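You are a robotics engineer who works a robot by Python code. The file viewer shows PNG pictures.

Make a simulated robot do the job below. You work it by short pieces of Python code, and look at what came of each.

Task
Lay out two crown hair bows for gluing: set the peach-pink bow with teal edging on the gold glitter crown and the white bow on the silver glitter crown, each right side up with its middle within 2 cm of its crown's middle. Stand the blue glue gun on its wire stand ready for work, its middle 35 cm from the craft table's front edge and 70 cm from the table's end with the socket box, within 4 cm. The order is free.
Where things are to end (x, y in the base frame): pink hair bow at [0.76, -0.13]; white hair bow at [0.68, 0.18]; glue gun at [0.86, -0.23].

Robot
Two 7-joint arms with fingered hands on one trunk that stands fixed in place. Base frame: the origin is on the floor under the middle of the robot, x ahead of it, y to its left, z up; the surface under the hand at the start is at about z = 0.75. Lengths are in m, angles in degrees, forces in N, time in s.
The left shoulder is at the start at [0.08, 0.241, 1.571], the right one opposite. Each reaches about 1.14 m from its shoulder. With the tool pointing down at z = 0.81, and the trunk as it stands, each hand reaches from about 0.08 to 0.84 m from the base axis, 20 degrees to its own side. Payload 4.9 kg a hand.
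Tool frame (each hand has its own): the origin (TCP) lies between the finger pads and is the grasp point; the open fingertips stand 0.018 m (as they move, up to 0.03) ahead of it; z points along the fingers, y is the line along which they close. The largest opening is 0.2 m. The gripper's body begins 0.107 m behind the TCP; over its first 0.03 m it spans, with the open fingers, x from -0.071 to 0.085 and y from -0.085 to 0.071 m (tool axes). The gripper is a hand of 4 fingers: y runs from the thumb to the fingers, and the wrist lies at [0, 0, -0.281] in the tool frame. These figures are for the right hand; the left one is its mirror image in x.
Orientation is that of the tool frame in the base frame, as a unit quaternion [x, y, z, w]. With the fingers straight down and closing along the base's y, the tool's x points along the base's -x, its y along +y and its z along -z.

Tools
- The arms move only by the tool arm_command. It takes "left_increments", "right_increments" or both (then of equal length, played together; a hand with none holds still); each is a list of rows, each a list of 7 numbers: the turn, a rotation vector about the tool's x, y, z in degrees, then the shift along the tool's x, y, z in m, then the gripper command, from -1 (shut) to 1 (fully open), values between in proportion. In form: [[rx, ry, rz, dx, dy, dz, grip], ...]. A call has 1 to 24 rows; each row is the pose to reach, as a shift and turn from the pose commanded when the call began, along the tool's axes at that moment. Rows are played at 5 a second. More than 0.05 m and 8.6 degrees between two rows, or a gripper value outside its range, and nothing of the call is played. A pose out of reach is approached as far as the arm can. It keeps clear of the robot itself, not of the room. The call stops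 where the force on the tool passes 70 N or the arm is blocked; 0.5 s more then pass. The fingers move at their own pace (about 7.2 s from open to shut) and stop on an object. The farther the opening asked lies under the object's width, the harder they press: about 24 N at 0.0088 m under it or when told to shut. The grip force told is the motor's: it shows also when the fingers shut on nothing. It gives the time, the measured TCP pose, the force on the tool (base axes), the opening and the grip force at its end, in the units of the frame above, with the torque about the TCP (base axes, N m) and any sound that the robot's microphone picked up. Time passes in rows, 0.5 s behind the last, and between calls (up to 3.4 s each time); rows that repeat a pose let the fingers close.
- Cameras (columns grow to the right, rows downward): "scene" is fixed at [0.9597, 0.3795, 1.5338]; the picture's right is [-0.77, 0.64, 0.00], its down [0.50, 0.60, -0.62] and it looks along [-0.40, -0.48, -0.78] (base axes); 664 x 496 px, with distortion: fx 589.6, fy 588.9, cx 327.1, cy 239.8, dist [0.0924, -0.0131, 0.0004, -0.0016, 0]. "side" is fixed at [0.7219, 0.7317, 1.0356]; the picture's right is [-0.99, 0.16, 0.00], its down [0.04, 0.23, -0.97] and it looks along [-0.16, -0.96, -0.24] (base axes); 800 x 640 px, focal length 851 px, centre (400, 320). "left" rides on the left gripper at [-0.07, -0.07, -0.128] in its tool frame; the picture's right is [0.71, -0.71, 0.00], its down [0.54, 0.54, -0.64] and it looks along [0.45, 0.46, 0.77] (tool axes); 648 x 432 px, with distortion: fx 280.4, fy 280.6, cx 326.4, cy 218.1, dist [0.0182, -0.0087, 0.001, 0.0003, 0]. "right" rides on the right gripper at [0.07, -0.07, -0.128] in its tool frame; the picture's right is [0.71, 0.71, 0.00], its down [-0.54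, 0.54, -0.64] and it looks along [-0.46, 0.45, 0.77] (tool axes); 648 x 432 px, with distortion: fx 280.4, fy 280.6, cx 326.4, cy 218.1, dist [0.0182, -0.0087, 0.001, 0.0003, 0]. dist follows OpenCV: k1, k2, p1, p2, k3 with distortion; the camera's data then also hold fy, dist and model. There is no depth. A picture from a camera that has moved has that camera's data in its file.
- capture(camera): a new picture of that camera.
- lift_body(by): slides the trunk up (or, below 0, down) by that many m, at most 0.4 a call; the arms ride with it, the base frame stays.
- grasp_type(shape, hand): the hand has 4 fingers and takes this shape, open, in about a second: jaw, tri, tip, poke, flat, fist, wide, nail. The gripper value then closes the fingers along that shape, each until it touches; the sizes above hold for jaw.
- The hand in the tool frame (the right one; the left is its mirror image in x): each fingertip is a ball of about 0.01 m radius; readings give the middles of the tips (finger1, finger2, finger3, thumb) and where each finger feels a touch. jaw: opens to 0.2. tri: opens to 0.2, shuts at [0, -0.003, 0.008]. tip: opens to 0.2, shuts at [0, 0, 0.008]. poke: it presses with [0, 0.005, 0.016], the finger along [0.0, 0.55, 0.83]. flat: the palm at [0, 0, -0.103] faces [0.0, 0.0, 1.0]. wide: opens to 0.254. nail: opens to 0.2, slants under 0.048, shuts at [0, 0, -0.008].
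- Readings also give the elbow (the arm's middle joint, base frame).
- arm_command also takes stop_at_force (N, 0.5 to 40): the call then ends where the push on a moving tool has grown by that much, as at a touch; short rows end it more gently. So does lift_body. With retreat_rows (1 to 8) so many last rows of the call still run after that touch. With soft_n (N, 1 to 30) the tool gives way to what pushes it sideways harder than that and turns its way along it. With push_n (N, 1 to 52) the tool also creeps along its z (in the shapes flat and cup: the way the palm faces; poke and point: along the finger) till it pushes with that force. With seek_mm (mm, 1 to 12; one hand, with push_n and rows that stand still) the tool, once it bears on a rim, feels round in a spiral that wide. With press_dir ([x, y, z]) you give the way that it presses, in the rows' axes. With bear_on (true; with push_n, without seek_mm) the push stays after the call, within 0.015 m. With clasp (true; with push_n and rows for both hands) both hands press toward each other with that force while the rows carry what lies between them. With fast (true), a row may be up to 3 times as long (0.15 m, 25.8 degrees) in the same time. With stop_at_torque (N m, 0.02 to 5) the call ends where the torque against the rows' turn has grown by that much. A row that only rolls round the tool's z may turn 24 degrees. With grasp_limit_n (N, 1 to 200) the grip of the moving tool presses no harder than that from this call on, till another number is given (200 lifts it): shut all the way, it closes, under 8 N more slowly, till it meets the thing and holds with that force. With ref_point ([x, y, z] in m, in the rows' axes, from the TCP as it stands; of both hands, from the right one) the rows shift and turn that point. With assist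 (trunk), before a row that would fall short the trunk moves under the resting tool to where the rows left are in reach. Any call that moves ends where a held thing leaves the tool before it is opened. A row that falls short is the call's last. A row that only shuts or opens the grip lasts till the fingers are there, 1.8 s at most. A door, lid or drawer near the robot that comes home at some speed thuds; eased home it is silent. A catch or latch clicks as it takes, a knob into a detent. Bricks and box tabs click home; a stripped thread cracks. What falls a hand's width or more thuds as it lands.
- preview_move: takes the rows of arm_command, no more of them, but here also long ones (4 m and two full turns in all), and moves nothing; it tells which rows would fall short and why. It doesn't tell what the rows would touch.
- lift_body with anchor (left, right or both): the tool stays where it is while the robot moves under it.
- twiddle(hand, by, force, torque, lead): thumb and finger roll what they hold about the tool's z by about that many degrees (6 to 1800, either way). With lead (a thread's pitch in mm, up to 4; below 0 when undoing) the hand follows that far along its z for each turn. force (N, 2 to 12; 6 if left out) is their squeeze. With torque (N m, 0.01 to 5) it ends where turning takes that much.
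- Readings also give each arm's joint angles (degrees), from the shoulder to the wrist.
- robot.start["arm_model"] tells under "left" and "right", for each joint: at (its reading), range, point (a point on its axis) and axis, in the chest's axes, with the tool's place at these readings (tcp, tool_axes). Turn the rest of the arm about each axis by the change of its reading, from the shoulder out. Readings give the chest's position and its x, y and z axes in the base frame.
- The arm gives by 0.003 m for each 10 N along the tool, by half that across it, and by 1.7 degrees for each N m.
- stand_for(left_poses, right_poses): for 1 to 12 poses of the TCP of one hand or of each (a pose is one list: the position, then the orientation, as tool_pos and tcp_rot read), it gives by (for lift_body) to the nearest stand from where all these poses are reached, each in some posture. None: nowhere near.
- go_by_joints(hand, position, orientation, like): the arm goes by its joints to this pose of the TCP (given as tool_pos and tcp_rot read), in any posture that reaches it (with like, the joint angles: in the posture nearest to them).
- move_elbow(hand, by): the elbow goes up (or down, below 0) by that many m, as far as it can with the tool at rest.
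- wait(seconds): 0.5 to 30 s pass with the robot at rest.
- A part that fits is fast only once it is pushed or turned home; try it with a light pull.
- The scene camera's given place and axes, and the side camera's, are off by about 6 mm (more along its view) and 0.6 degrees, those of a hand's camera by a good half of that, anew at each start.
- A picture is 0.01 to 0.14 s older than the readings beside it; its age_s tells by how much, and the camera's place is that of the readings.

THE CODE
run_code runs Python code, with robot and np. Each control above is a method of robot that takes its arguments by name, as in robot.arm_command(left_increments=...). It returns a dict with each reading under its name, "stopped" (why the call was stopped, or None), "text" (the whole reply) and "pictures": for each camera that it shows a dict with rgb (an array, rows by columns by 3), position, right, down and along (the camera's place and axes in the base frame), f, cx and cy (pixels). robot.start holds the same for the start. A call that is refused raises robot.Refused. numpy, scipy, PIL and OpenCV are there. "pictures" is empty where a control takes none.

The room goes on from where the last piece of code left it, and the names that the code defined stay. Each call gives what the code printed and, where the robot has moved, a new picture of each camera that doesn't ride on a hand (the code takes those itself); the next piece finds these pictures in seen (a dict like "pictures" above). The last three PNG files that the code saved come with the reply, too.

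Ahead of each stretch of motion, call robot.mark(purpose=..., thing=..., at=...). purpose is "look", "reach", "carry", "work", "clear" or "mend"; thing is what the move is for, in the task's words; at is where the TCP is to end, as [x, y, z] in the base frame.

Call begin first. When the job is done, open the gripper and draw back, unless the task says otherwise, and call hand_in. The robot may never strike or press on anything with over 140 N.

Request:
begin()

```text
The code runs in /workdir/runs/start0.
t: 0.0
left_tool_pos: [0.5802, 0.0937, 0.9839]
left_tcp_rot: [0.0, 1.0, 0.0, -0.001]
left_force: [0.6, -1.0, -0.6]
left_wrist_torque: [-0.01, 0.0, -0.04]
left_grip_width: 0.1998
left_finger_force: 0.1
left_shape: jaw
left_fingertips: [[-0.1101, 0.0002, 0.0077], [0.0007, 0.1101, 0.0085], [0.1102, 0.0, 0.008], [0.0, -0.11, 0.0087]]
left_joint angles: [-11.4, 10.7, -6.0, 103.1, 1.2, -113.6, 107.7]
left_elbow: [0.2004, 0.2075, 1.1381]
right_tool_pos: [0.5619, -0.3043, 0.9686]
right_tcp_rot: [0.001, 1.0, 0.0, -0.001]
right_force: [-0.2, 0.3, 0.4]
right_wrist_torque: [-0.01, 0.01, 0.02]
right_grip_width: 0.1998
right_finger_force: 0.0
right_shape: jaw
right_fingertips: [[0.1097, 0.0006, 0.0084], [0.0002, 0.1091, 0.0087], [-0.1095, 0.0, 0.0074], [-0.0008, -0.11, 0.0081]]
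right_joint angles: [4.7, 5.8, 2.9, 107.0, -0.3, -112.6, -97.7]
right_elbow: [0.1643, -0.2497, 1.128]
trunk travel left (down, up): [-0.588, 0.252]
chest position: [0.0055, 0.0002, 1.5711]
chest axes: [[1.0, -0.0002, -0.0033], [0.0002, 1.0, 0.0006], [0.0033, -0.0006, 1.0]]
at 0 s; pictures: scene, side
```

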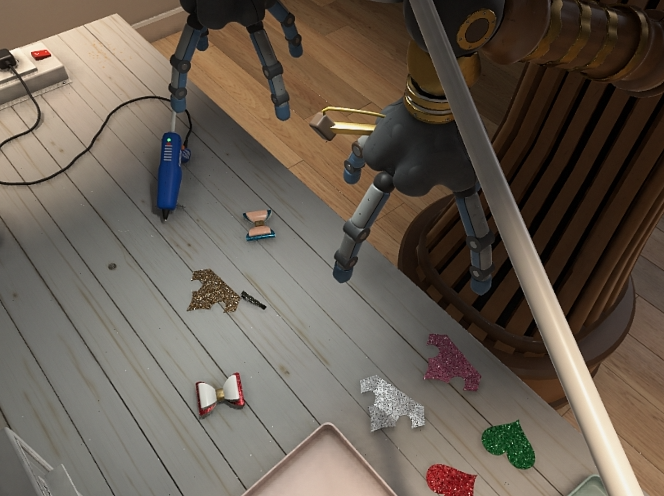

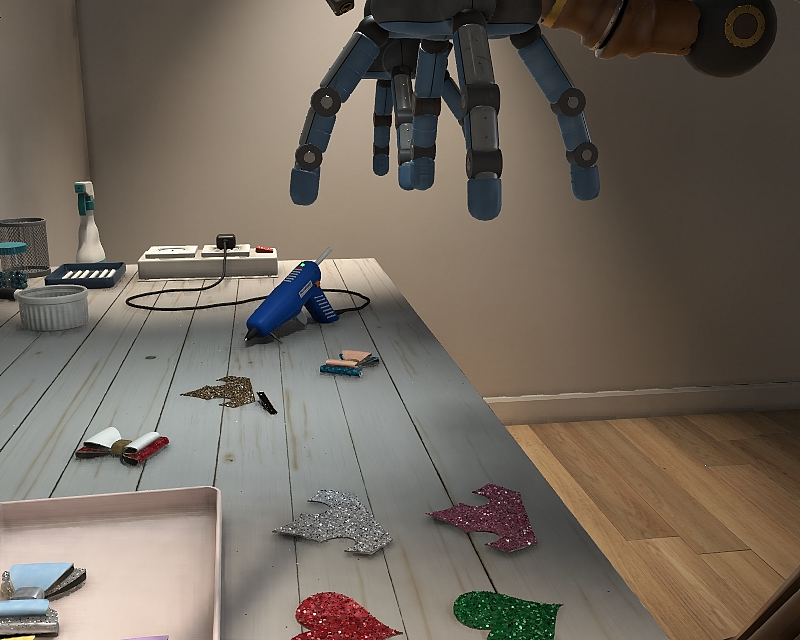

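```python
import cv2, json
from PIL import Image
print(robot.start.keys())
print(robot.start['arm_model'])
pics={}
for c in ['scene','side','left','right']:
    r=robot.capture(camera=c)
    pics[c]=r['pictures'][c]
    print(c,{k:v for k,v in pics[c].items() if k!='rgb'})
Image.fromarray(pics['left']['rgb']).resize((1296,864),Image.LANCZOS).save('l.png')
Image.fromarray(pics['right']['rgb']).resize((1296,864),Image.LANCZOS).save('r.png')
Image.fromarray(pics['scene']['rgb']).resize((1328,992),Image.LANCZOS).save('s.png')
```

```text
dict_keys(['stopped', 'text', 't', 'left_tool_pos', 'left_tcp_rot', 'left_force', 'left_wrist_torque', 'left_grip_width', 'left_finger_force', 'left_shape', 'left_fingertips', 'left_joint angles', 'left_elbow', 'right_tool_pos', 'right_tcp_rot', 'right_force', 'right_wrist_torque', 'right_grip_width', 'right_finger_force', 'right_shape', 'right_fingertips', 'right_joint angles', 'right_elbow', 'trunk travel left (down, up)', 'chest position', 'chest axes', 'pictures', 'arm_model'])
{'left': {'at': [-11.35, 10.72, -6.02, 103.08, 1.18, -113.61, 107.73], 'range': [[-107.0, 107.0], [-66.0, 124.0], [-147.0, 147.0], [2.0, 147.0], [-164.0, 164.0], [-115.0, 115.0], [-172.0, 172.0]], 'point': [[0.0744, 0.2419, 0.1106], [0.0748, 0.2418, 0.0003], [0.0997, 0.2369, -0.1315], [0.1966, 0.213, -0.4311], [0.3278, 0.1719, -0.4153], [0.5722, 0.0936, -0.3015], [0.5726, 0.0935, -0.3715]], 'axis': [[-0.0033, 0.0006, 1.0], [-0.1968, -0.9804, -0.0001], [-0.1856, 0.0372, 0.9819], [-0.2968, -0.9547, -0.0199], [-0.8704, 0.279, -0.4056], [-0.3048, -0.9524, -0.0011], [-0.0055, 0.0006, 1.0]], 'slides': [False, False, False, False, False, False, False], 'tcp': [0.5737, 0.0934, -0.5822], 'tool_axes': [[-1.0, 0.0003, -0.0055], [0.0003, 1.0, -0.0006], [0.0055, -0.0006, -1.0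]]}, 'right': {'at': [4.66, 5.8, 2.93, 106.96, -0.3, -112.62, -97.69], 'range': [[-107.0, 107.0], [-66.0, 124.0], [-147.0, 147.0], [2.0, 147.0], [-164.0, 164.0], [-115.0, 115.0], [-172.0, 172.0]], 'point': [[0.0744, -0.24, 0.1108], [0.0748, -0.24, 0.0005], [0.0888, -0.2412, -0.1329], [0.1621, -0.2494, -0.4399], [0.2987, -0.2676, -0.4265], [0.5549, -0.3023, -0.3171], [0.5553, -0.3023, -0.3871]], 'axis': [[0.0033, -0.0006, -1.0], [-0.0813, -0.9967, 0.0003], [0.104, -0.0088, -0.9945], [-0.1318, -0.9913, -0.005], [0.9126, -0.1234, 0.3898], [-0.1339, -0.991, -0.0001], [0.0057, -0.0006, -1.0]], 'slides': [False, False, False, False, False, False, False], 'tcp': [0.5565, -0.3024, -0.5978], 'tool_axes': [[-1.0, 0.0001, -0.0057], [0.0001, 1.0, -0.0006], [0.0057, -0.0006, -1.0]]}}
scene {'position': array([0.9597, 0.3795, 1.5338]), 'right': array([-0.7702,  0.6378,  0.    ]), 'down': array([ 0.4983,  0.6017, -0.6242]), 'along': array([-0.3981, -0.4807, -0.7813]), 'f': 589.6, 'cx': 327.1, 'cy': 239.8, 'fy': 588.9, 'dist': array([ 0.0924, -0.0131,  0.0004, -0.0016,  0.    ]), 'model': 'radial', 'age_s': 0.094}
side {'position': array([0.7219, 0.7317, 1.0356]), 'right': array([-0.9866,  0.1633,  0.    ]), 'down': array([ 0.0389,  0.235 , -0.9712]), 'along': array([-0.1586, -0.9582, -0.2382]), 'f': 851.4, 'cx': 400.0, 'cy': 320.0, 'age_s': 0.061}
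left {'position': array([0.6503, 0.0227, 1.1115]), 'right': array([-7.074e-01, -7.069e-01,  3.000e-04]), 'down': array([-0.5406,  0.5413,  0.644 ]), 'along': array([-0.4553,  0.4554, -0.7651]), 'f': 280.4, 'cx': 326.4, 'cy': 218.1, 'fy': 280.6, 'dist': array([ 0.0182, -0.0087,  0.001 ,  0.0003,  0.    ]), 'model': 'radial', 'age_s': 0.036}
right {'position': array([ 0.494 , -0.3736,  1.0959]), 'right': array([-0.7075,  0.7067,  0.0012]), 'down': array([0.5413, 0.5409, 0.6438]), 'along': array([ 0.4544,  0.4561, -0.7652]), 'f': 280.4, 'cx': 326.4, 'cy': 218.1, 'fy': 280.6, 'dist': array([ 0.0182, -0.0087,  0.001 ,  0.0003,  0.    ]), 'model': 'radial', 'age_s': 0.017}
at 0 s; pictures: l.png, r.png, s.png
```

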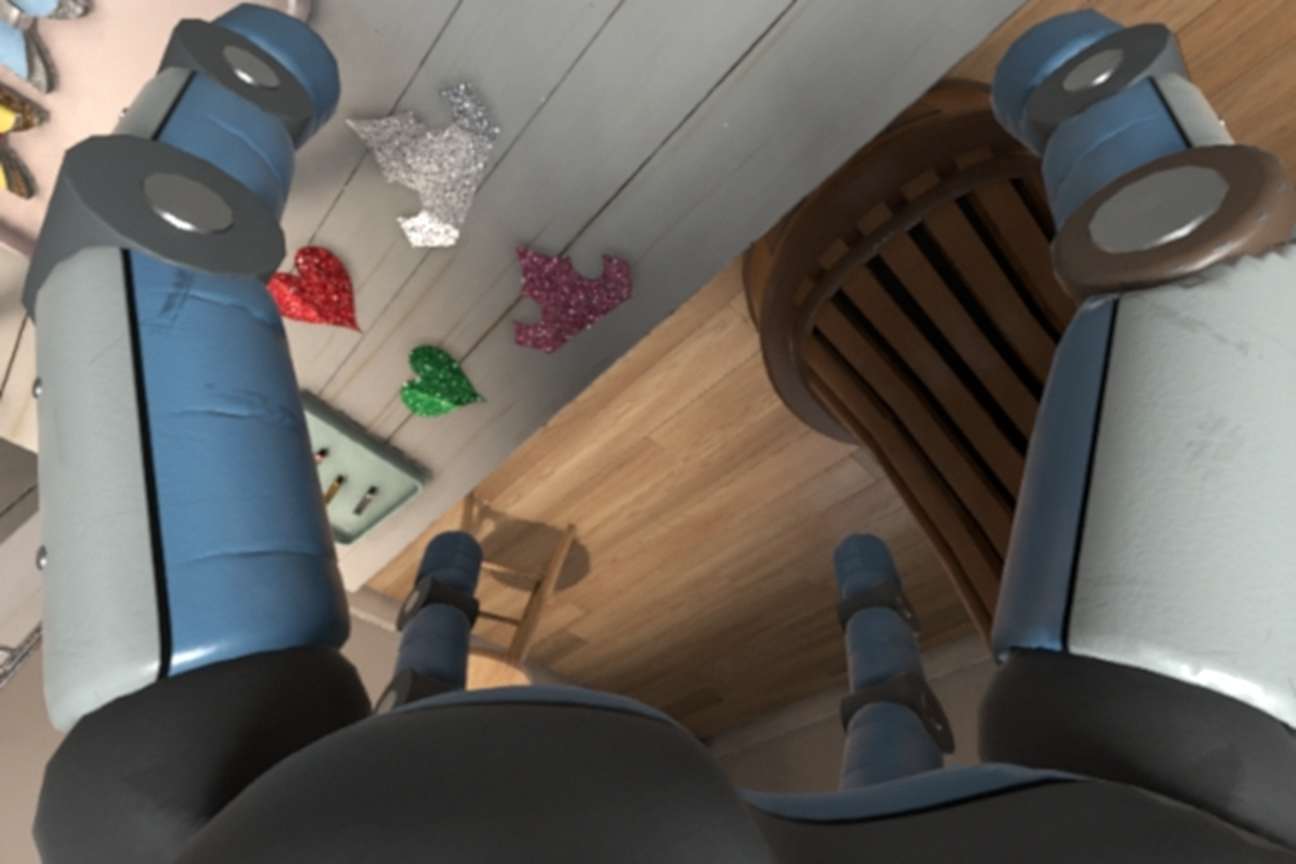

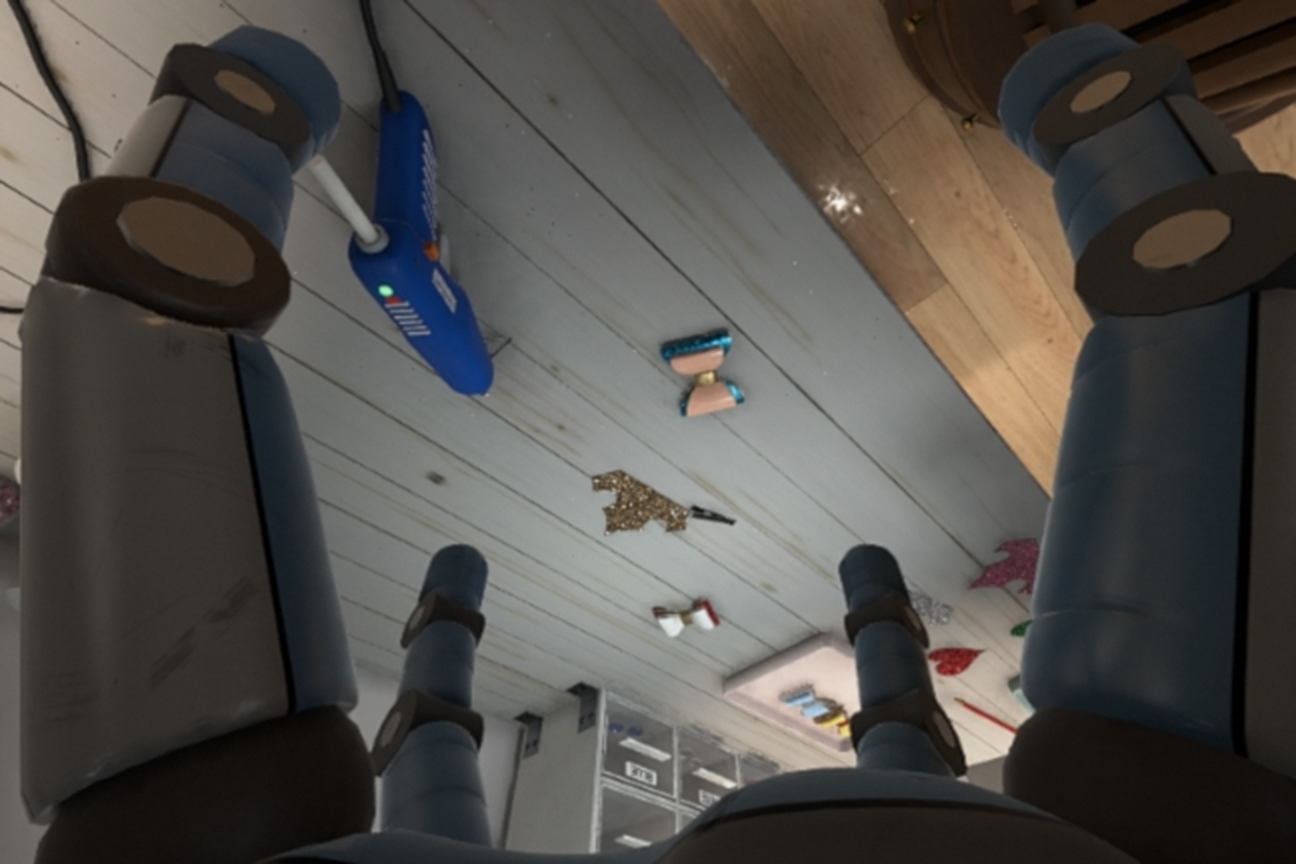

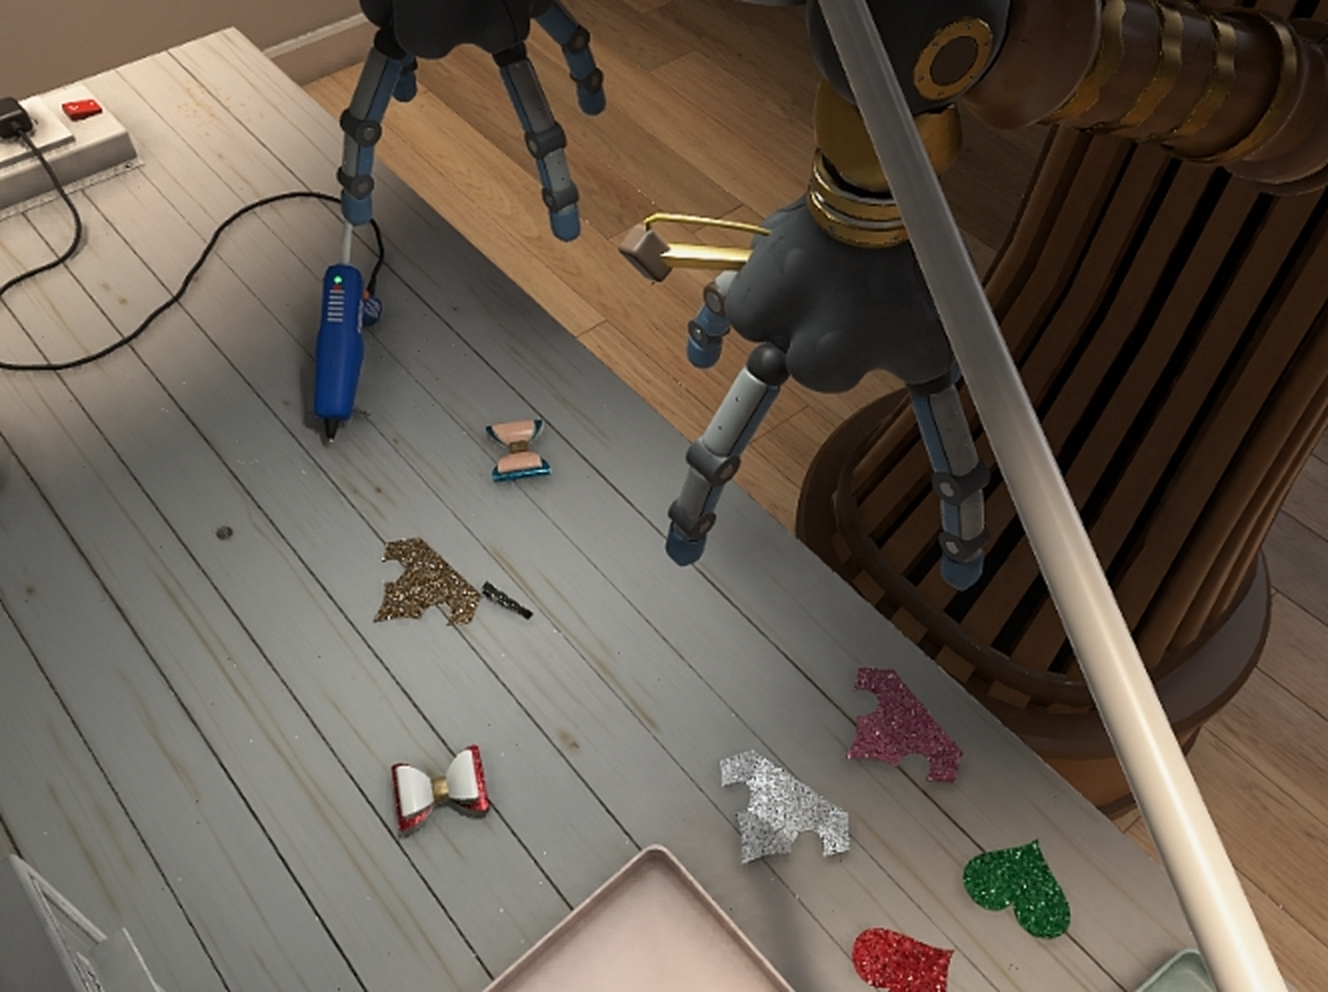

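```python
from scipy.spatial.transform import Rotation as R, Slerp
def K_(p): return np.array([[p['f'],0,p['cx']],[0,p.get('fy',p['f']),p['cy']],[0,0,1.]])
def D_(p): return np.array(p.get('dist',np.zeros(5)),float)
def Rc(p): return np.array([p['right'],p['down'],p['along']],float)
def ray(p,uv):
    n=cv2.undistortPoints(np.array([[uv]],float),K_(p),D_(p))[0,0]
    d=Rc(p).T@np.array([n[0],n[1],1.]); return np.array(p['position'],float),d/np.linalg.norm(d)
def onz(p,uv,z=0.75):
    o,d=ray(p,uv); return o+d*(z-o[2])/d[2]
def proj(p,X):
    X=np.atleast_2d(np.array(X,float)); c=(X-p['position'])@Rc(p).T
    return cv2.projectPoints(c,np.zeros(3),np.zeros(3),K_(p),D_(p))[0][:,0]
def tri(obs):
    A=np.zeros((3,3));b=np.zeros(3);rs=[ray(p,uv) for p,uv in obs]
    for o,d in rs:
        M=np.eye(3)-np.outer(d,d);A+=M;b+=M@o
    X=np.linalg.solve(A,b)
    return X,[round(float(np.linalg.norm(np.cross(X-o,d))),4) for o,d in rs]
def crop(p,box,s,name=None,grid=10,gain=1.0,pts=None):
    x0,y0,x1,y1=box
    im=p['rgb'][y0:y1,x0:x1].astype(np.float32)
    im=np.clip(255*(im/255)**(1/gain),0,255).astype(np.uint8)
    im=cv2.resize(im,None,fx=s,fy=s,interpolation=cv2.INTER_CUBIC)
    for x in range((x0//grid+1)*grid,x1,grid):
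        X=int((x-x0+.5)*s); cv2.line(im,(X,0),(X,8),(255,255,0),1); cv2.putText(im,str(x),(X-12,20),0,0.4,(255,255,0),1)
        for y in range((y0//grid+1)*grid,y1,grid):
            cv2.circle(im,(X,int((y-y0+.5)*s)),1,(255,255,0),-1)
    for y in range((y0//grid+1)*grid,y1,grid):
        Y=int((y-y0+.5)*s); cv2.line(im,(0,Y),(8,Y),(255,255,0),1); cv2.putText(im,str(y),(10,Y+4),0,0.4,(255,255,0),1)
    if pts is not None:
        for u,v in proj(p,pts):
            cv2.drawMarker(im,(int((u-x0+.5)*s),int((v-y0+.5)*s)),(255,0,255),cv2.MARKER_CROSS,10,1)
    if name: Image.fromarray(im).save(name)
    return im
P0=dict(pics)
crop(P0['side'],(230,235,390,385),7,'a.png',gain=1.5)
crop(P0['scene'],(130,95,220,235),8,'b.png',gain=1.5)
crop(P0['right'],(140,20,280,210),6,'c.png',gain=1.5)
```

```text
at 0 s; pictures: a.png, b.png, c.png
```

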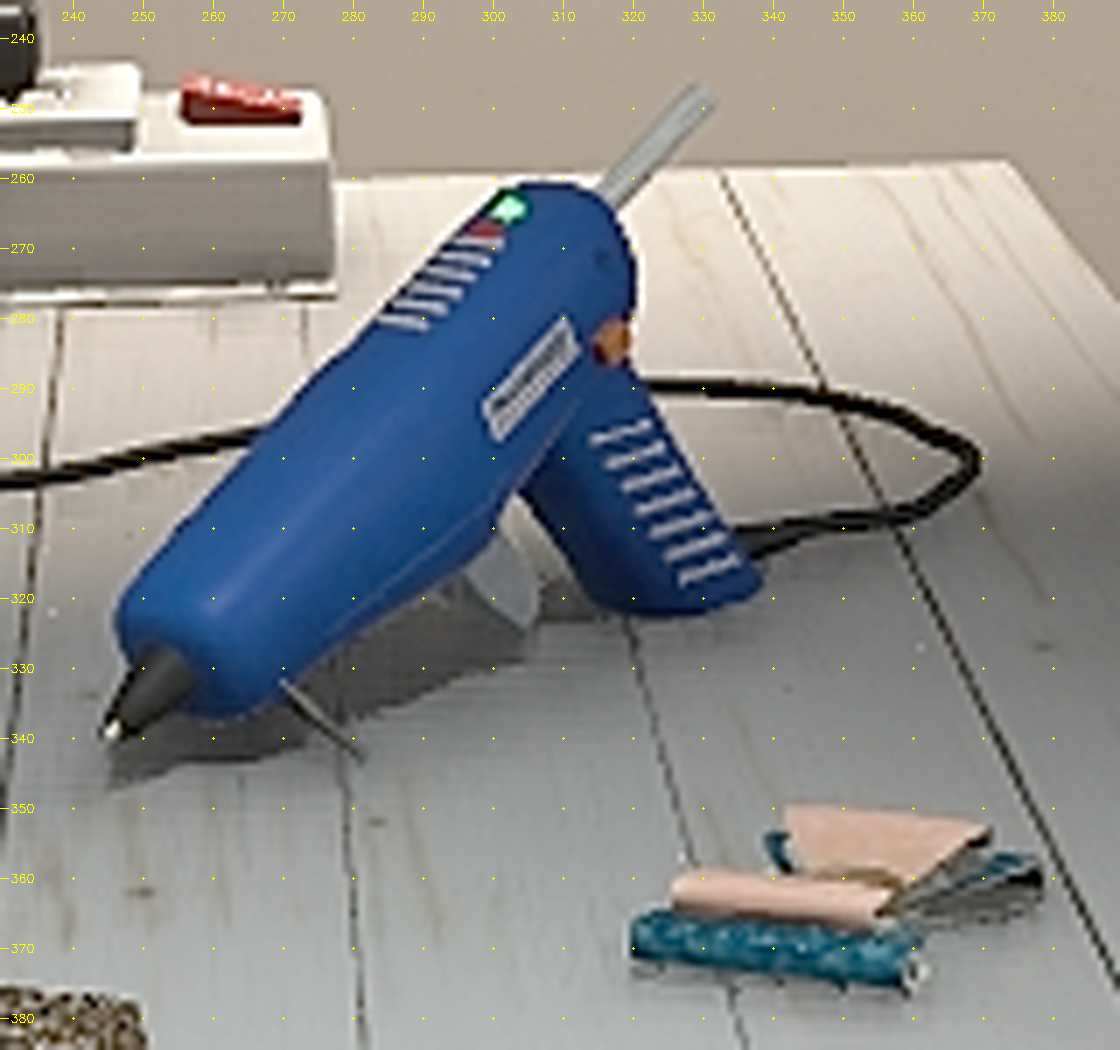

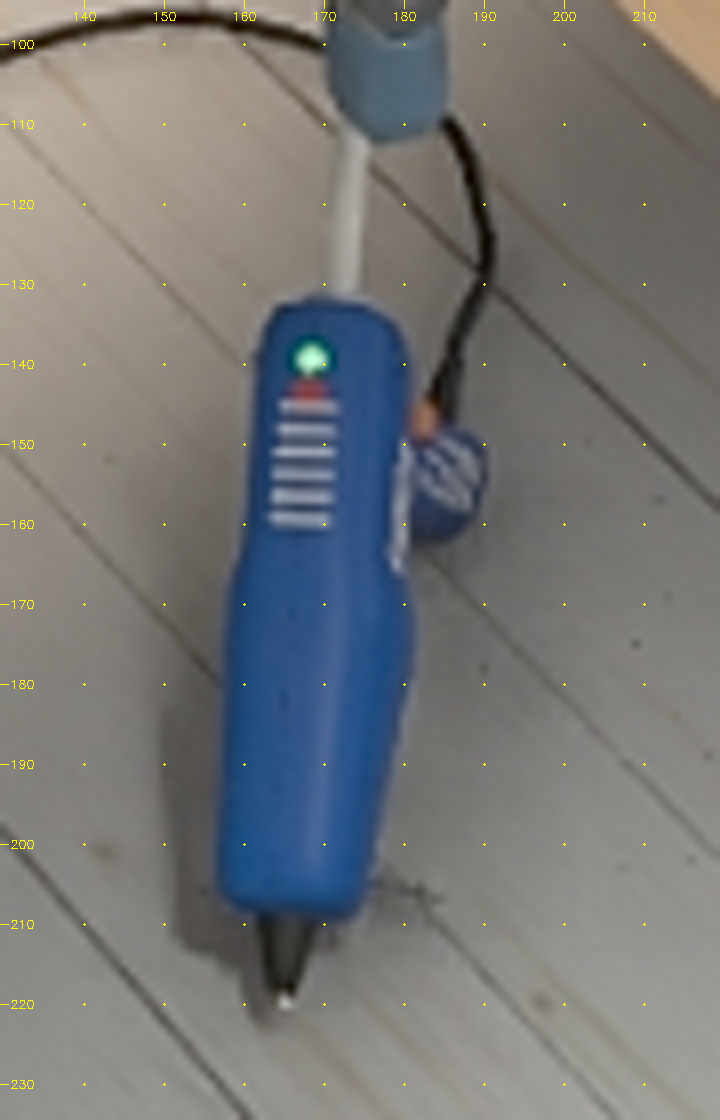

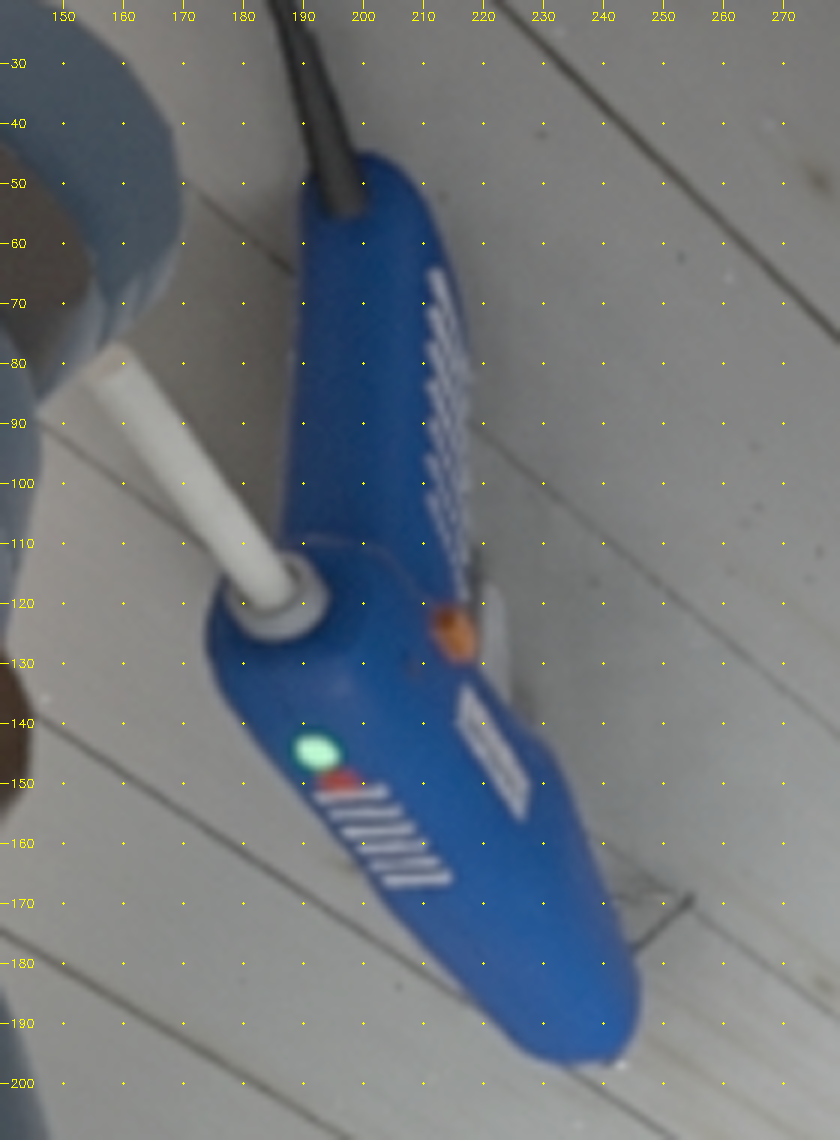

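```python
S,Sd,Rr,Lf=P0['scene'],P0['side'],P0['right'],P0['left']
np.set_printoptions(precision=4,suppress=True)
G={
'led':[(S,(168.3,139.2)),(Sd,(302.3,264)),(Rr,(192.3,144.8))],
'nozzle':[(S,(165.2,219.6)),(Sd,(245.5,339.2))],
'switch':[(S,(182.8,147)),(Sd,(317,283.5)),(Rr,(215.3,125))],
'stickend':[(Sd,(330.5,247.5)),(Rr,(157,79))],
'foot':[(S,(182.5,206)),(Sd,(281.3,342.3)),(Rr,(254.5,169.5))],
'cordroot':[(Sd,(335,312.5)),(Rr,(196.5,53))],
'lastvent':[(S,(167,159.3)),(Sd,(287,280.5)),(Rr,(209,166.3))],
}
for k,v in G.items(): print(k,*tri(v))
for p,uv in G['foot']: print(onz(p,uv))
print('table corner',tri([(S,(116,13.5)),(Sd,(373.5,257.5))]), onz(S,(116,13.5)))
for uv in [(160,50),(300,182),(500,364)]: print(onz(S,uv))
a=crop(S,(230,195,290,255),10,gain=1.4); b=crop(Rr,(320,155,380,215),10,gain=1.4); c=crop(Sd,(315,335,385,395),10,gain=1.4)
Image.fromarray(np.hstack([a,b,c])).save('a.png')
a=crop(S,(185,360,255,430),9,gain=1.4); b=crop(Rr,(310,275,380,345),9,gain=1.4); c=crop(Sd,(70,395,175,500),6,gain=1.4)
Image.fromarray(np.hstack([a,b,c])).save('b.png')
a=crop(S,(180,255,275,325),8,gain=1.4); b=crop(Rr,(285,220,375,290),8,gain=1.4)
c=crop(S,(345,365,440,435),8,gain=1.4); d=crop(Lf,(165,35,255,125),8,gain=1.4)[:]
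c=np.vstack([c,np.zeros((160,c.shape[1],3),np.uint8)])
Image.fromarray(np.vstack([np.hstack([a,b]),np.hstack([c,d])])).save('c.png')
```

```text
led [ 0.6722 -0.3833  0.842 ] [0.0072, 0.0047, 0.004]
nozzle [ 0.7473 -0.3101  0.7587] [0.003, 0.003]
switch [ 0.6533 -0.378   0.8166] [0.007, 0.0045, 0.0039]
stickend [ 0.6283 -0.4254  0.855 ] [0.0016, 0.0016]
foot [ 0.7053 -0.3089  0.7577] [0.0099, 0.0058, 0.0057]
cordroot [ 0.6253 -0.427   0.7635] [0.0033, 0.0033]
lastvent [ 0.6935 -0.3586  0.8258] [0.0071, 0.0048, 0.0039]
[ 0.7086 -0.3251  0.75  ]
[ 0.7002 -0.3243  0.75  ]
[ 0.7078 -0.302   0.75  ]
table corner (array([ 0.4996, -0.9622,  0.7455]), [0.0039, 0.0039]) [ 0.5067 -0.9519  0.75  ]
[ 0.5007 -0.7613  0.75  ]
[ 0.5117 -0.2398  0.75  ]
[0.5145 0.2333 0.75  ]
at 0 s; pictures: a.png, b.png, c.png
```

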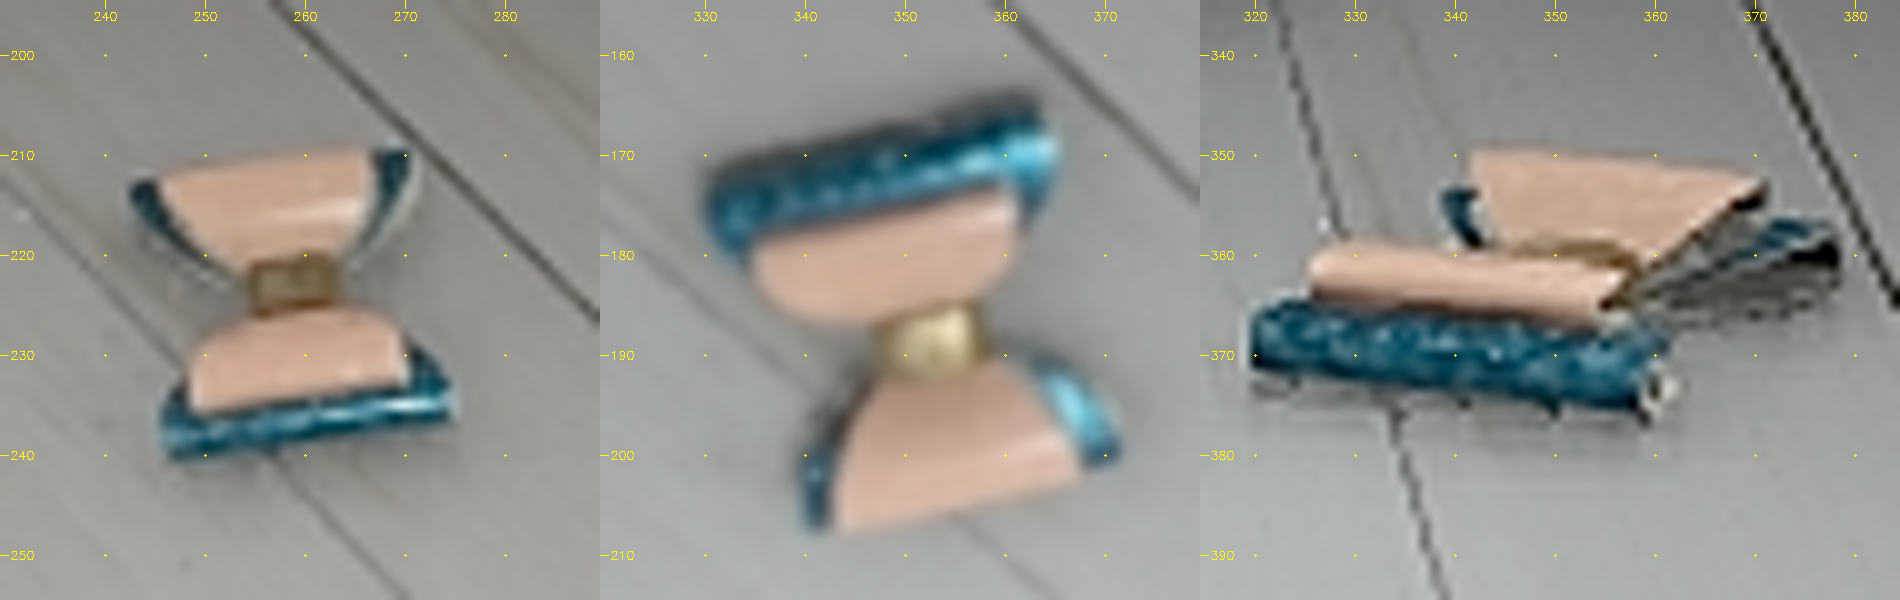

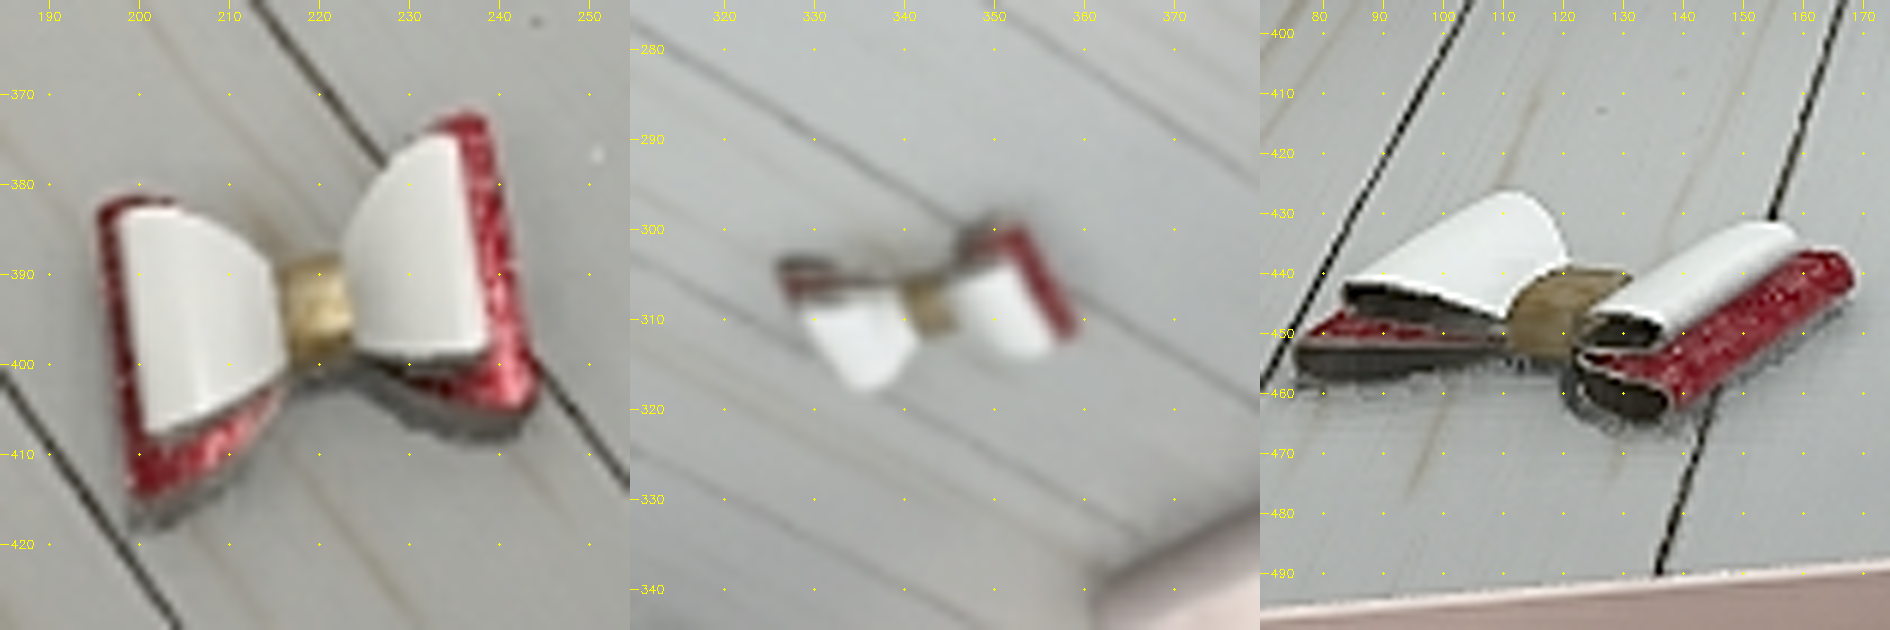

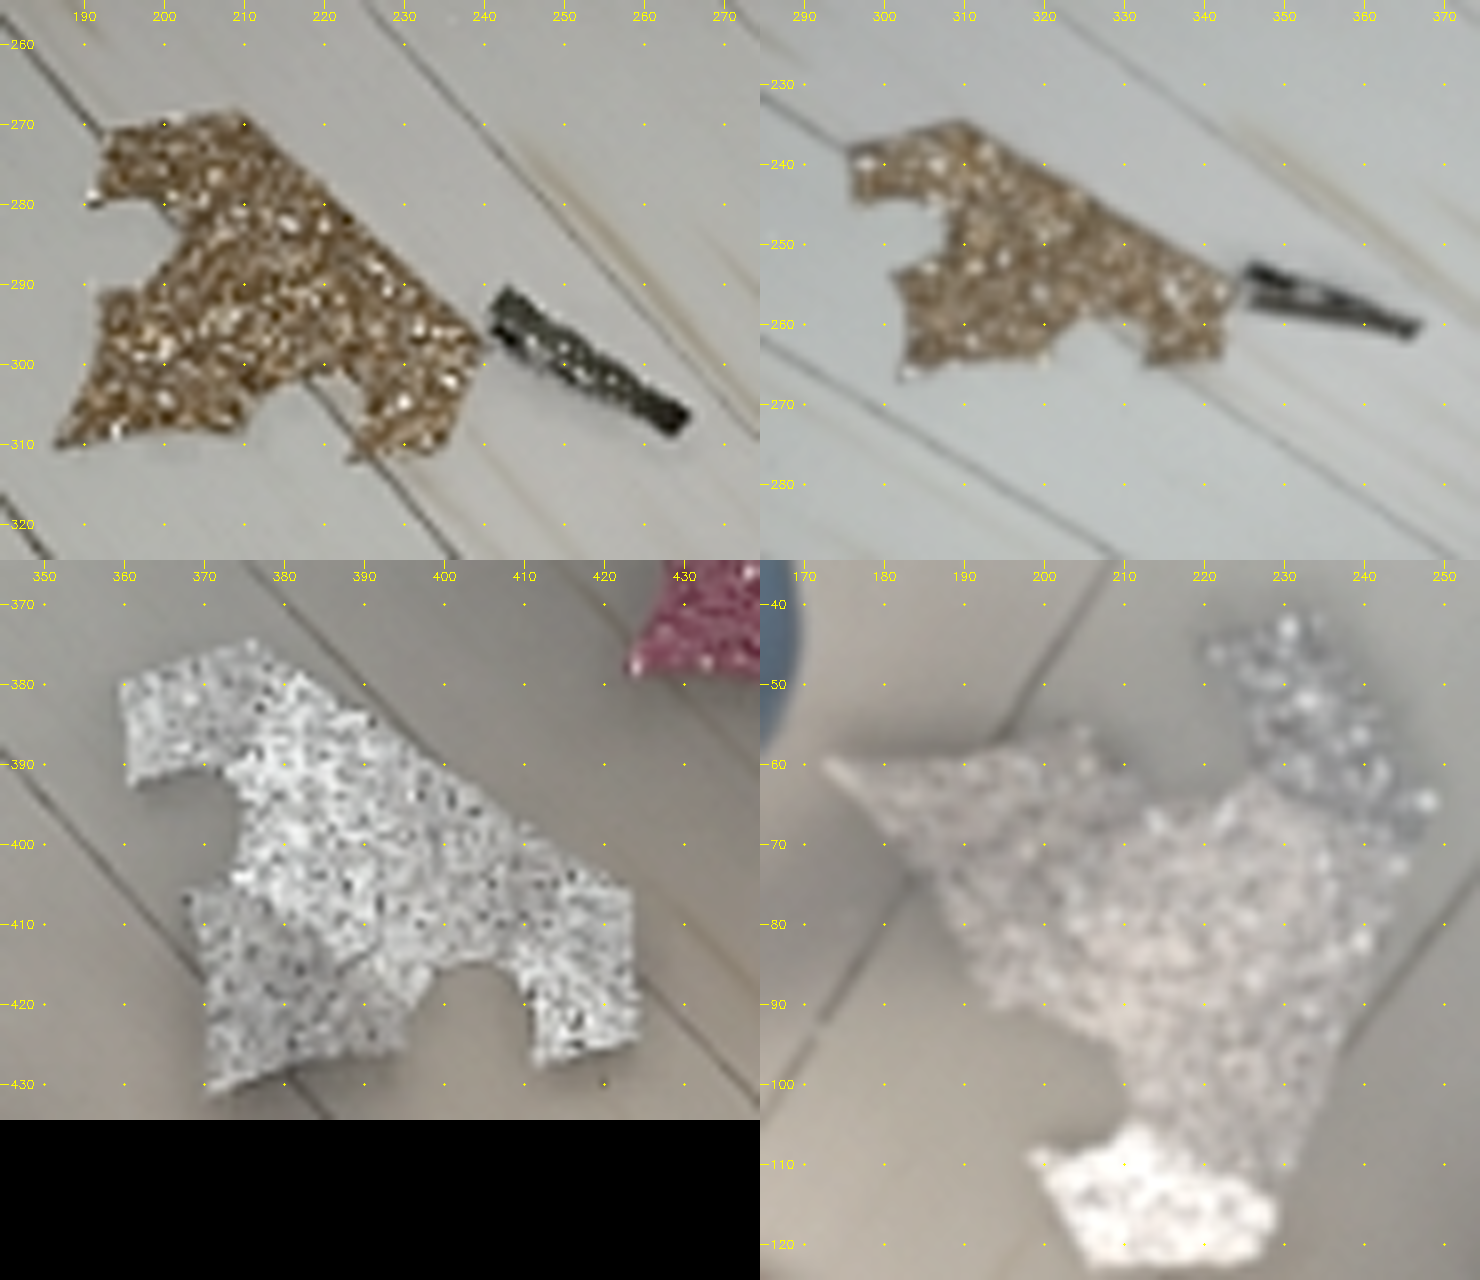

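```python
a=crop(Sd,(140,345,290,425),8,gain=1.4); b=crop(Sd,(260,475,410,565),8,gain=1.4)
Image.fromarray(np.vstack([a,b])).save('a.png')
a=crop(Sd,(420,475,570,640),5,gain=1.4); b=crop(S,(410,325,545,490),5,gain=1.4); c=crop(Lf,(190,100,330,265),5,gain=1.4)
Image.fromarray(np.hstack([a,b,c])).save('b.png')
def T_of(r,h):
    return np.array(r[h+'_tool_pos'],float),R.from_quat(r[h+'_tcp_rot'])
def tips(r,h):
    p,Q=T_of(r,h); return p+Q.apply(np.array(r[h+'_fingertips']))
tp=np.vstack([tips(robot.start,'left'),tips(robot.start,'right')]);print(tp)
print(proj(Sd,tp),proj(S,tp),proj(Lf,tp[:4]),proj(Rr,tp[4:]))
a=crop(Sd,(275,130,615,230),5,gain=1.4,pts=tp); b=crop(S,(160,25,500,305),5,gain=1.4,pts=tp)
Image.fromarray(np.vstack([a,b])).save('c.png')
```

```text
[[ 0.6903  0.0939  0.976 ]
 [ 0.5795  0.2038  0.9754]
 [ 0.47    0.0937  0.9761]
 [ 0.5802 -0.0163  0.9752]
 [ 0.4522 -0.3035  0.9604]
 [ 0.5619 -0.1952  0.9599]
 [ 0.6714 -0.3045  0.961 ]
 [ 0.5625 -0.4143  0.9605]]
[[301.4544 194.1048]
 [485.1816 208.4195]
 [584.6915 189.5457]
 [419.9632 181.4523]
 [478.5045 173.8038]
 [405.9338 182.4273]
 [300.2279 175.4049]
 [377.7374 168.8782]] [[349.0707 276.253 ]
 [486.6299 286.882 ]
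 [477.5002 187.4669]
 [357.3346 180.2437]
 [299.8144  54.0088]
 [286.7027 115.3402]
 [183.8092 107.8344]
 [205.7554  47.8342]] [[138.0236  49.6622]
 [226.2044 280.7457]
 [426.2254 281.0902]
 [510.535   48.7992]] [[517.8868  43.8717]
 [427.7272 277.6404]
 [226.0496 278.9574]
 [138.3168  42.7911]]
at 0 s; pictures: a.png, c.png
```

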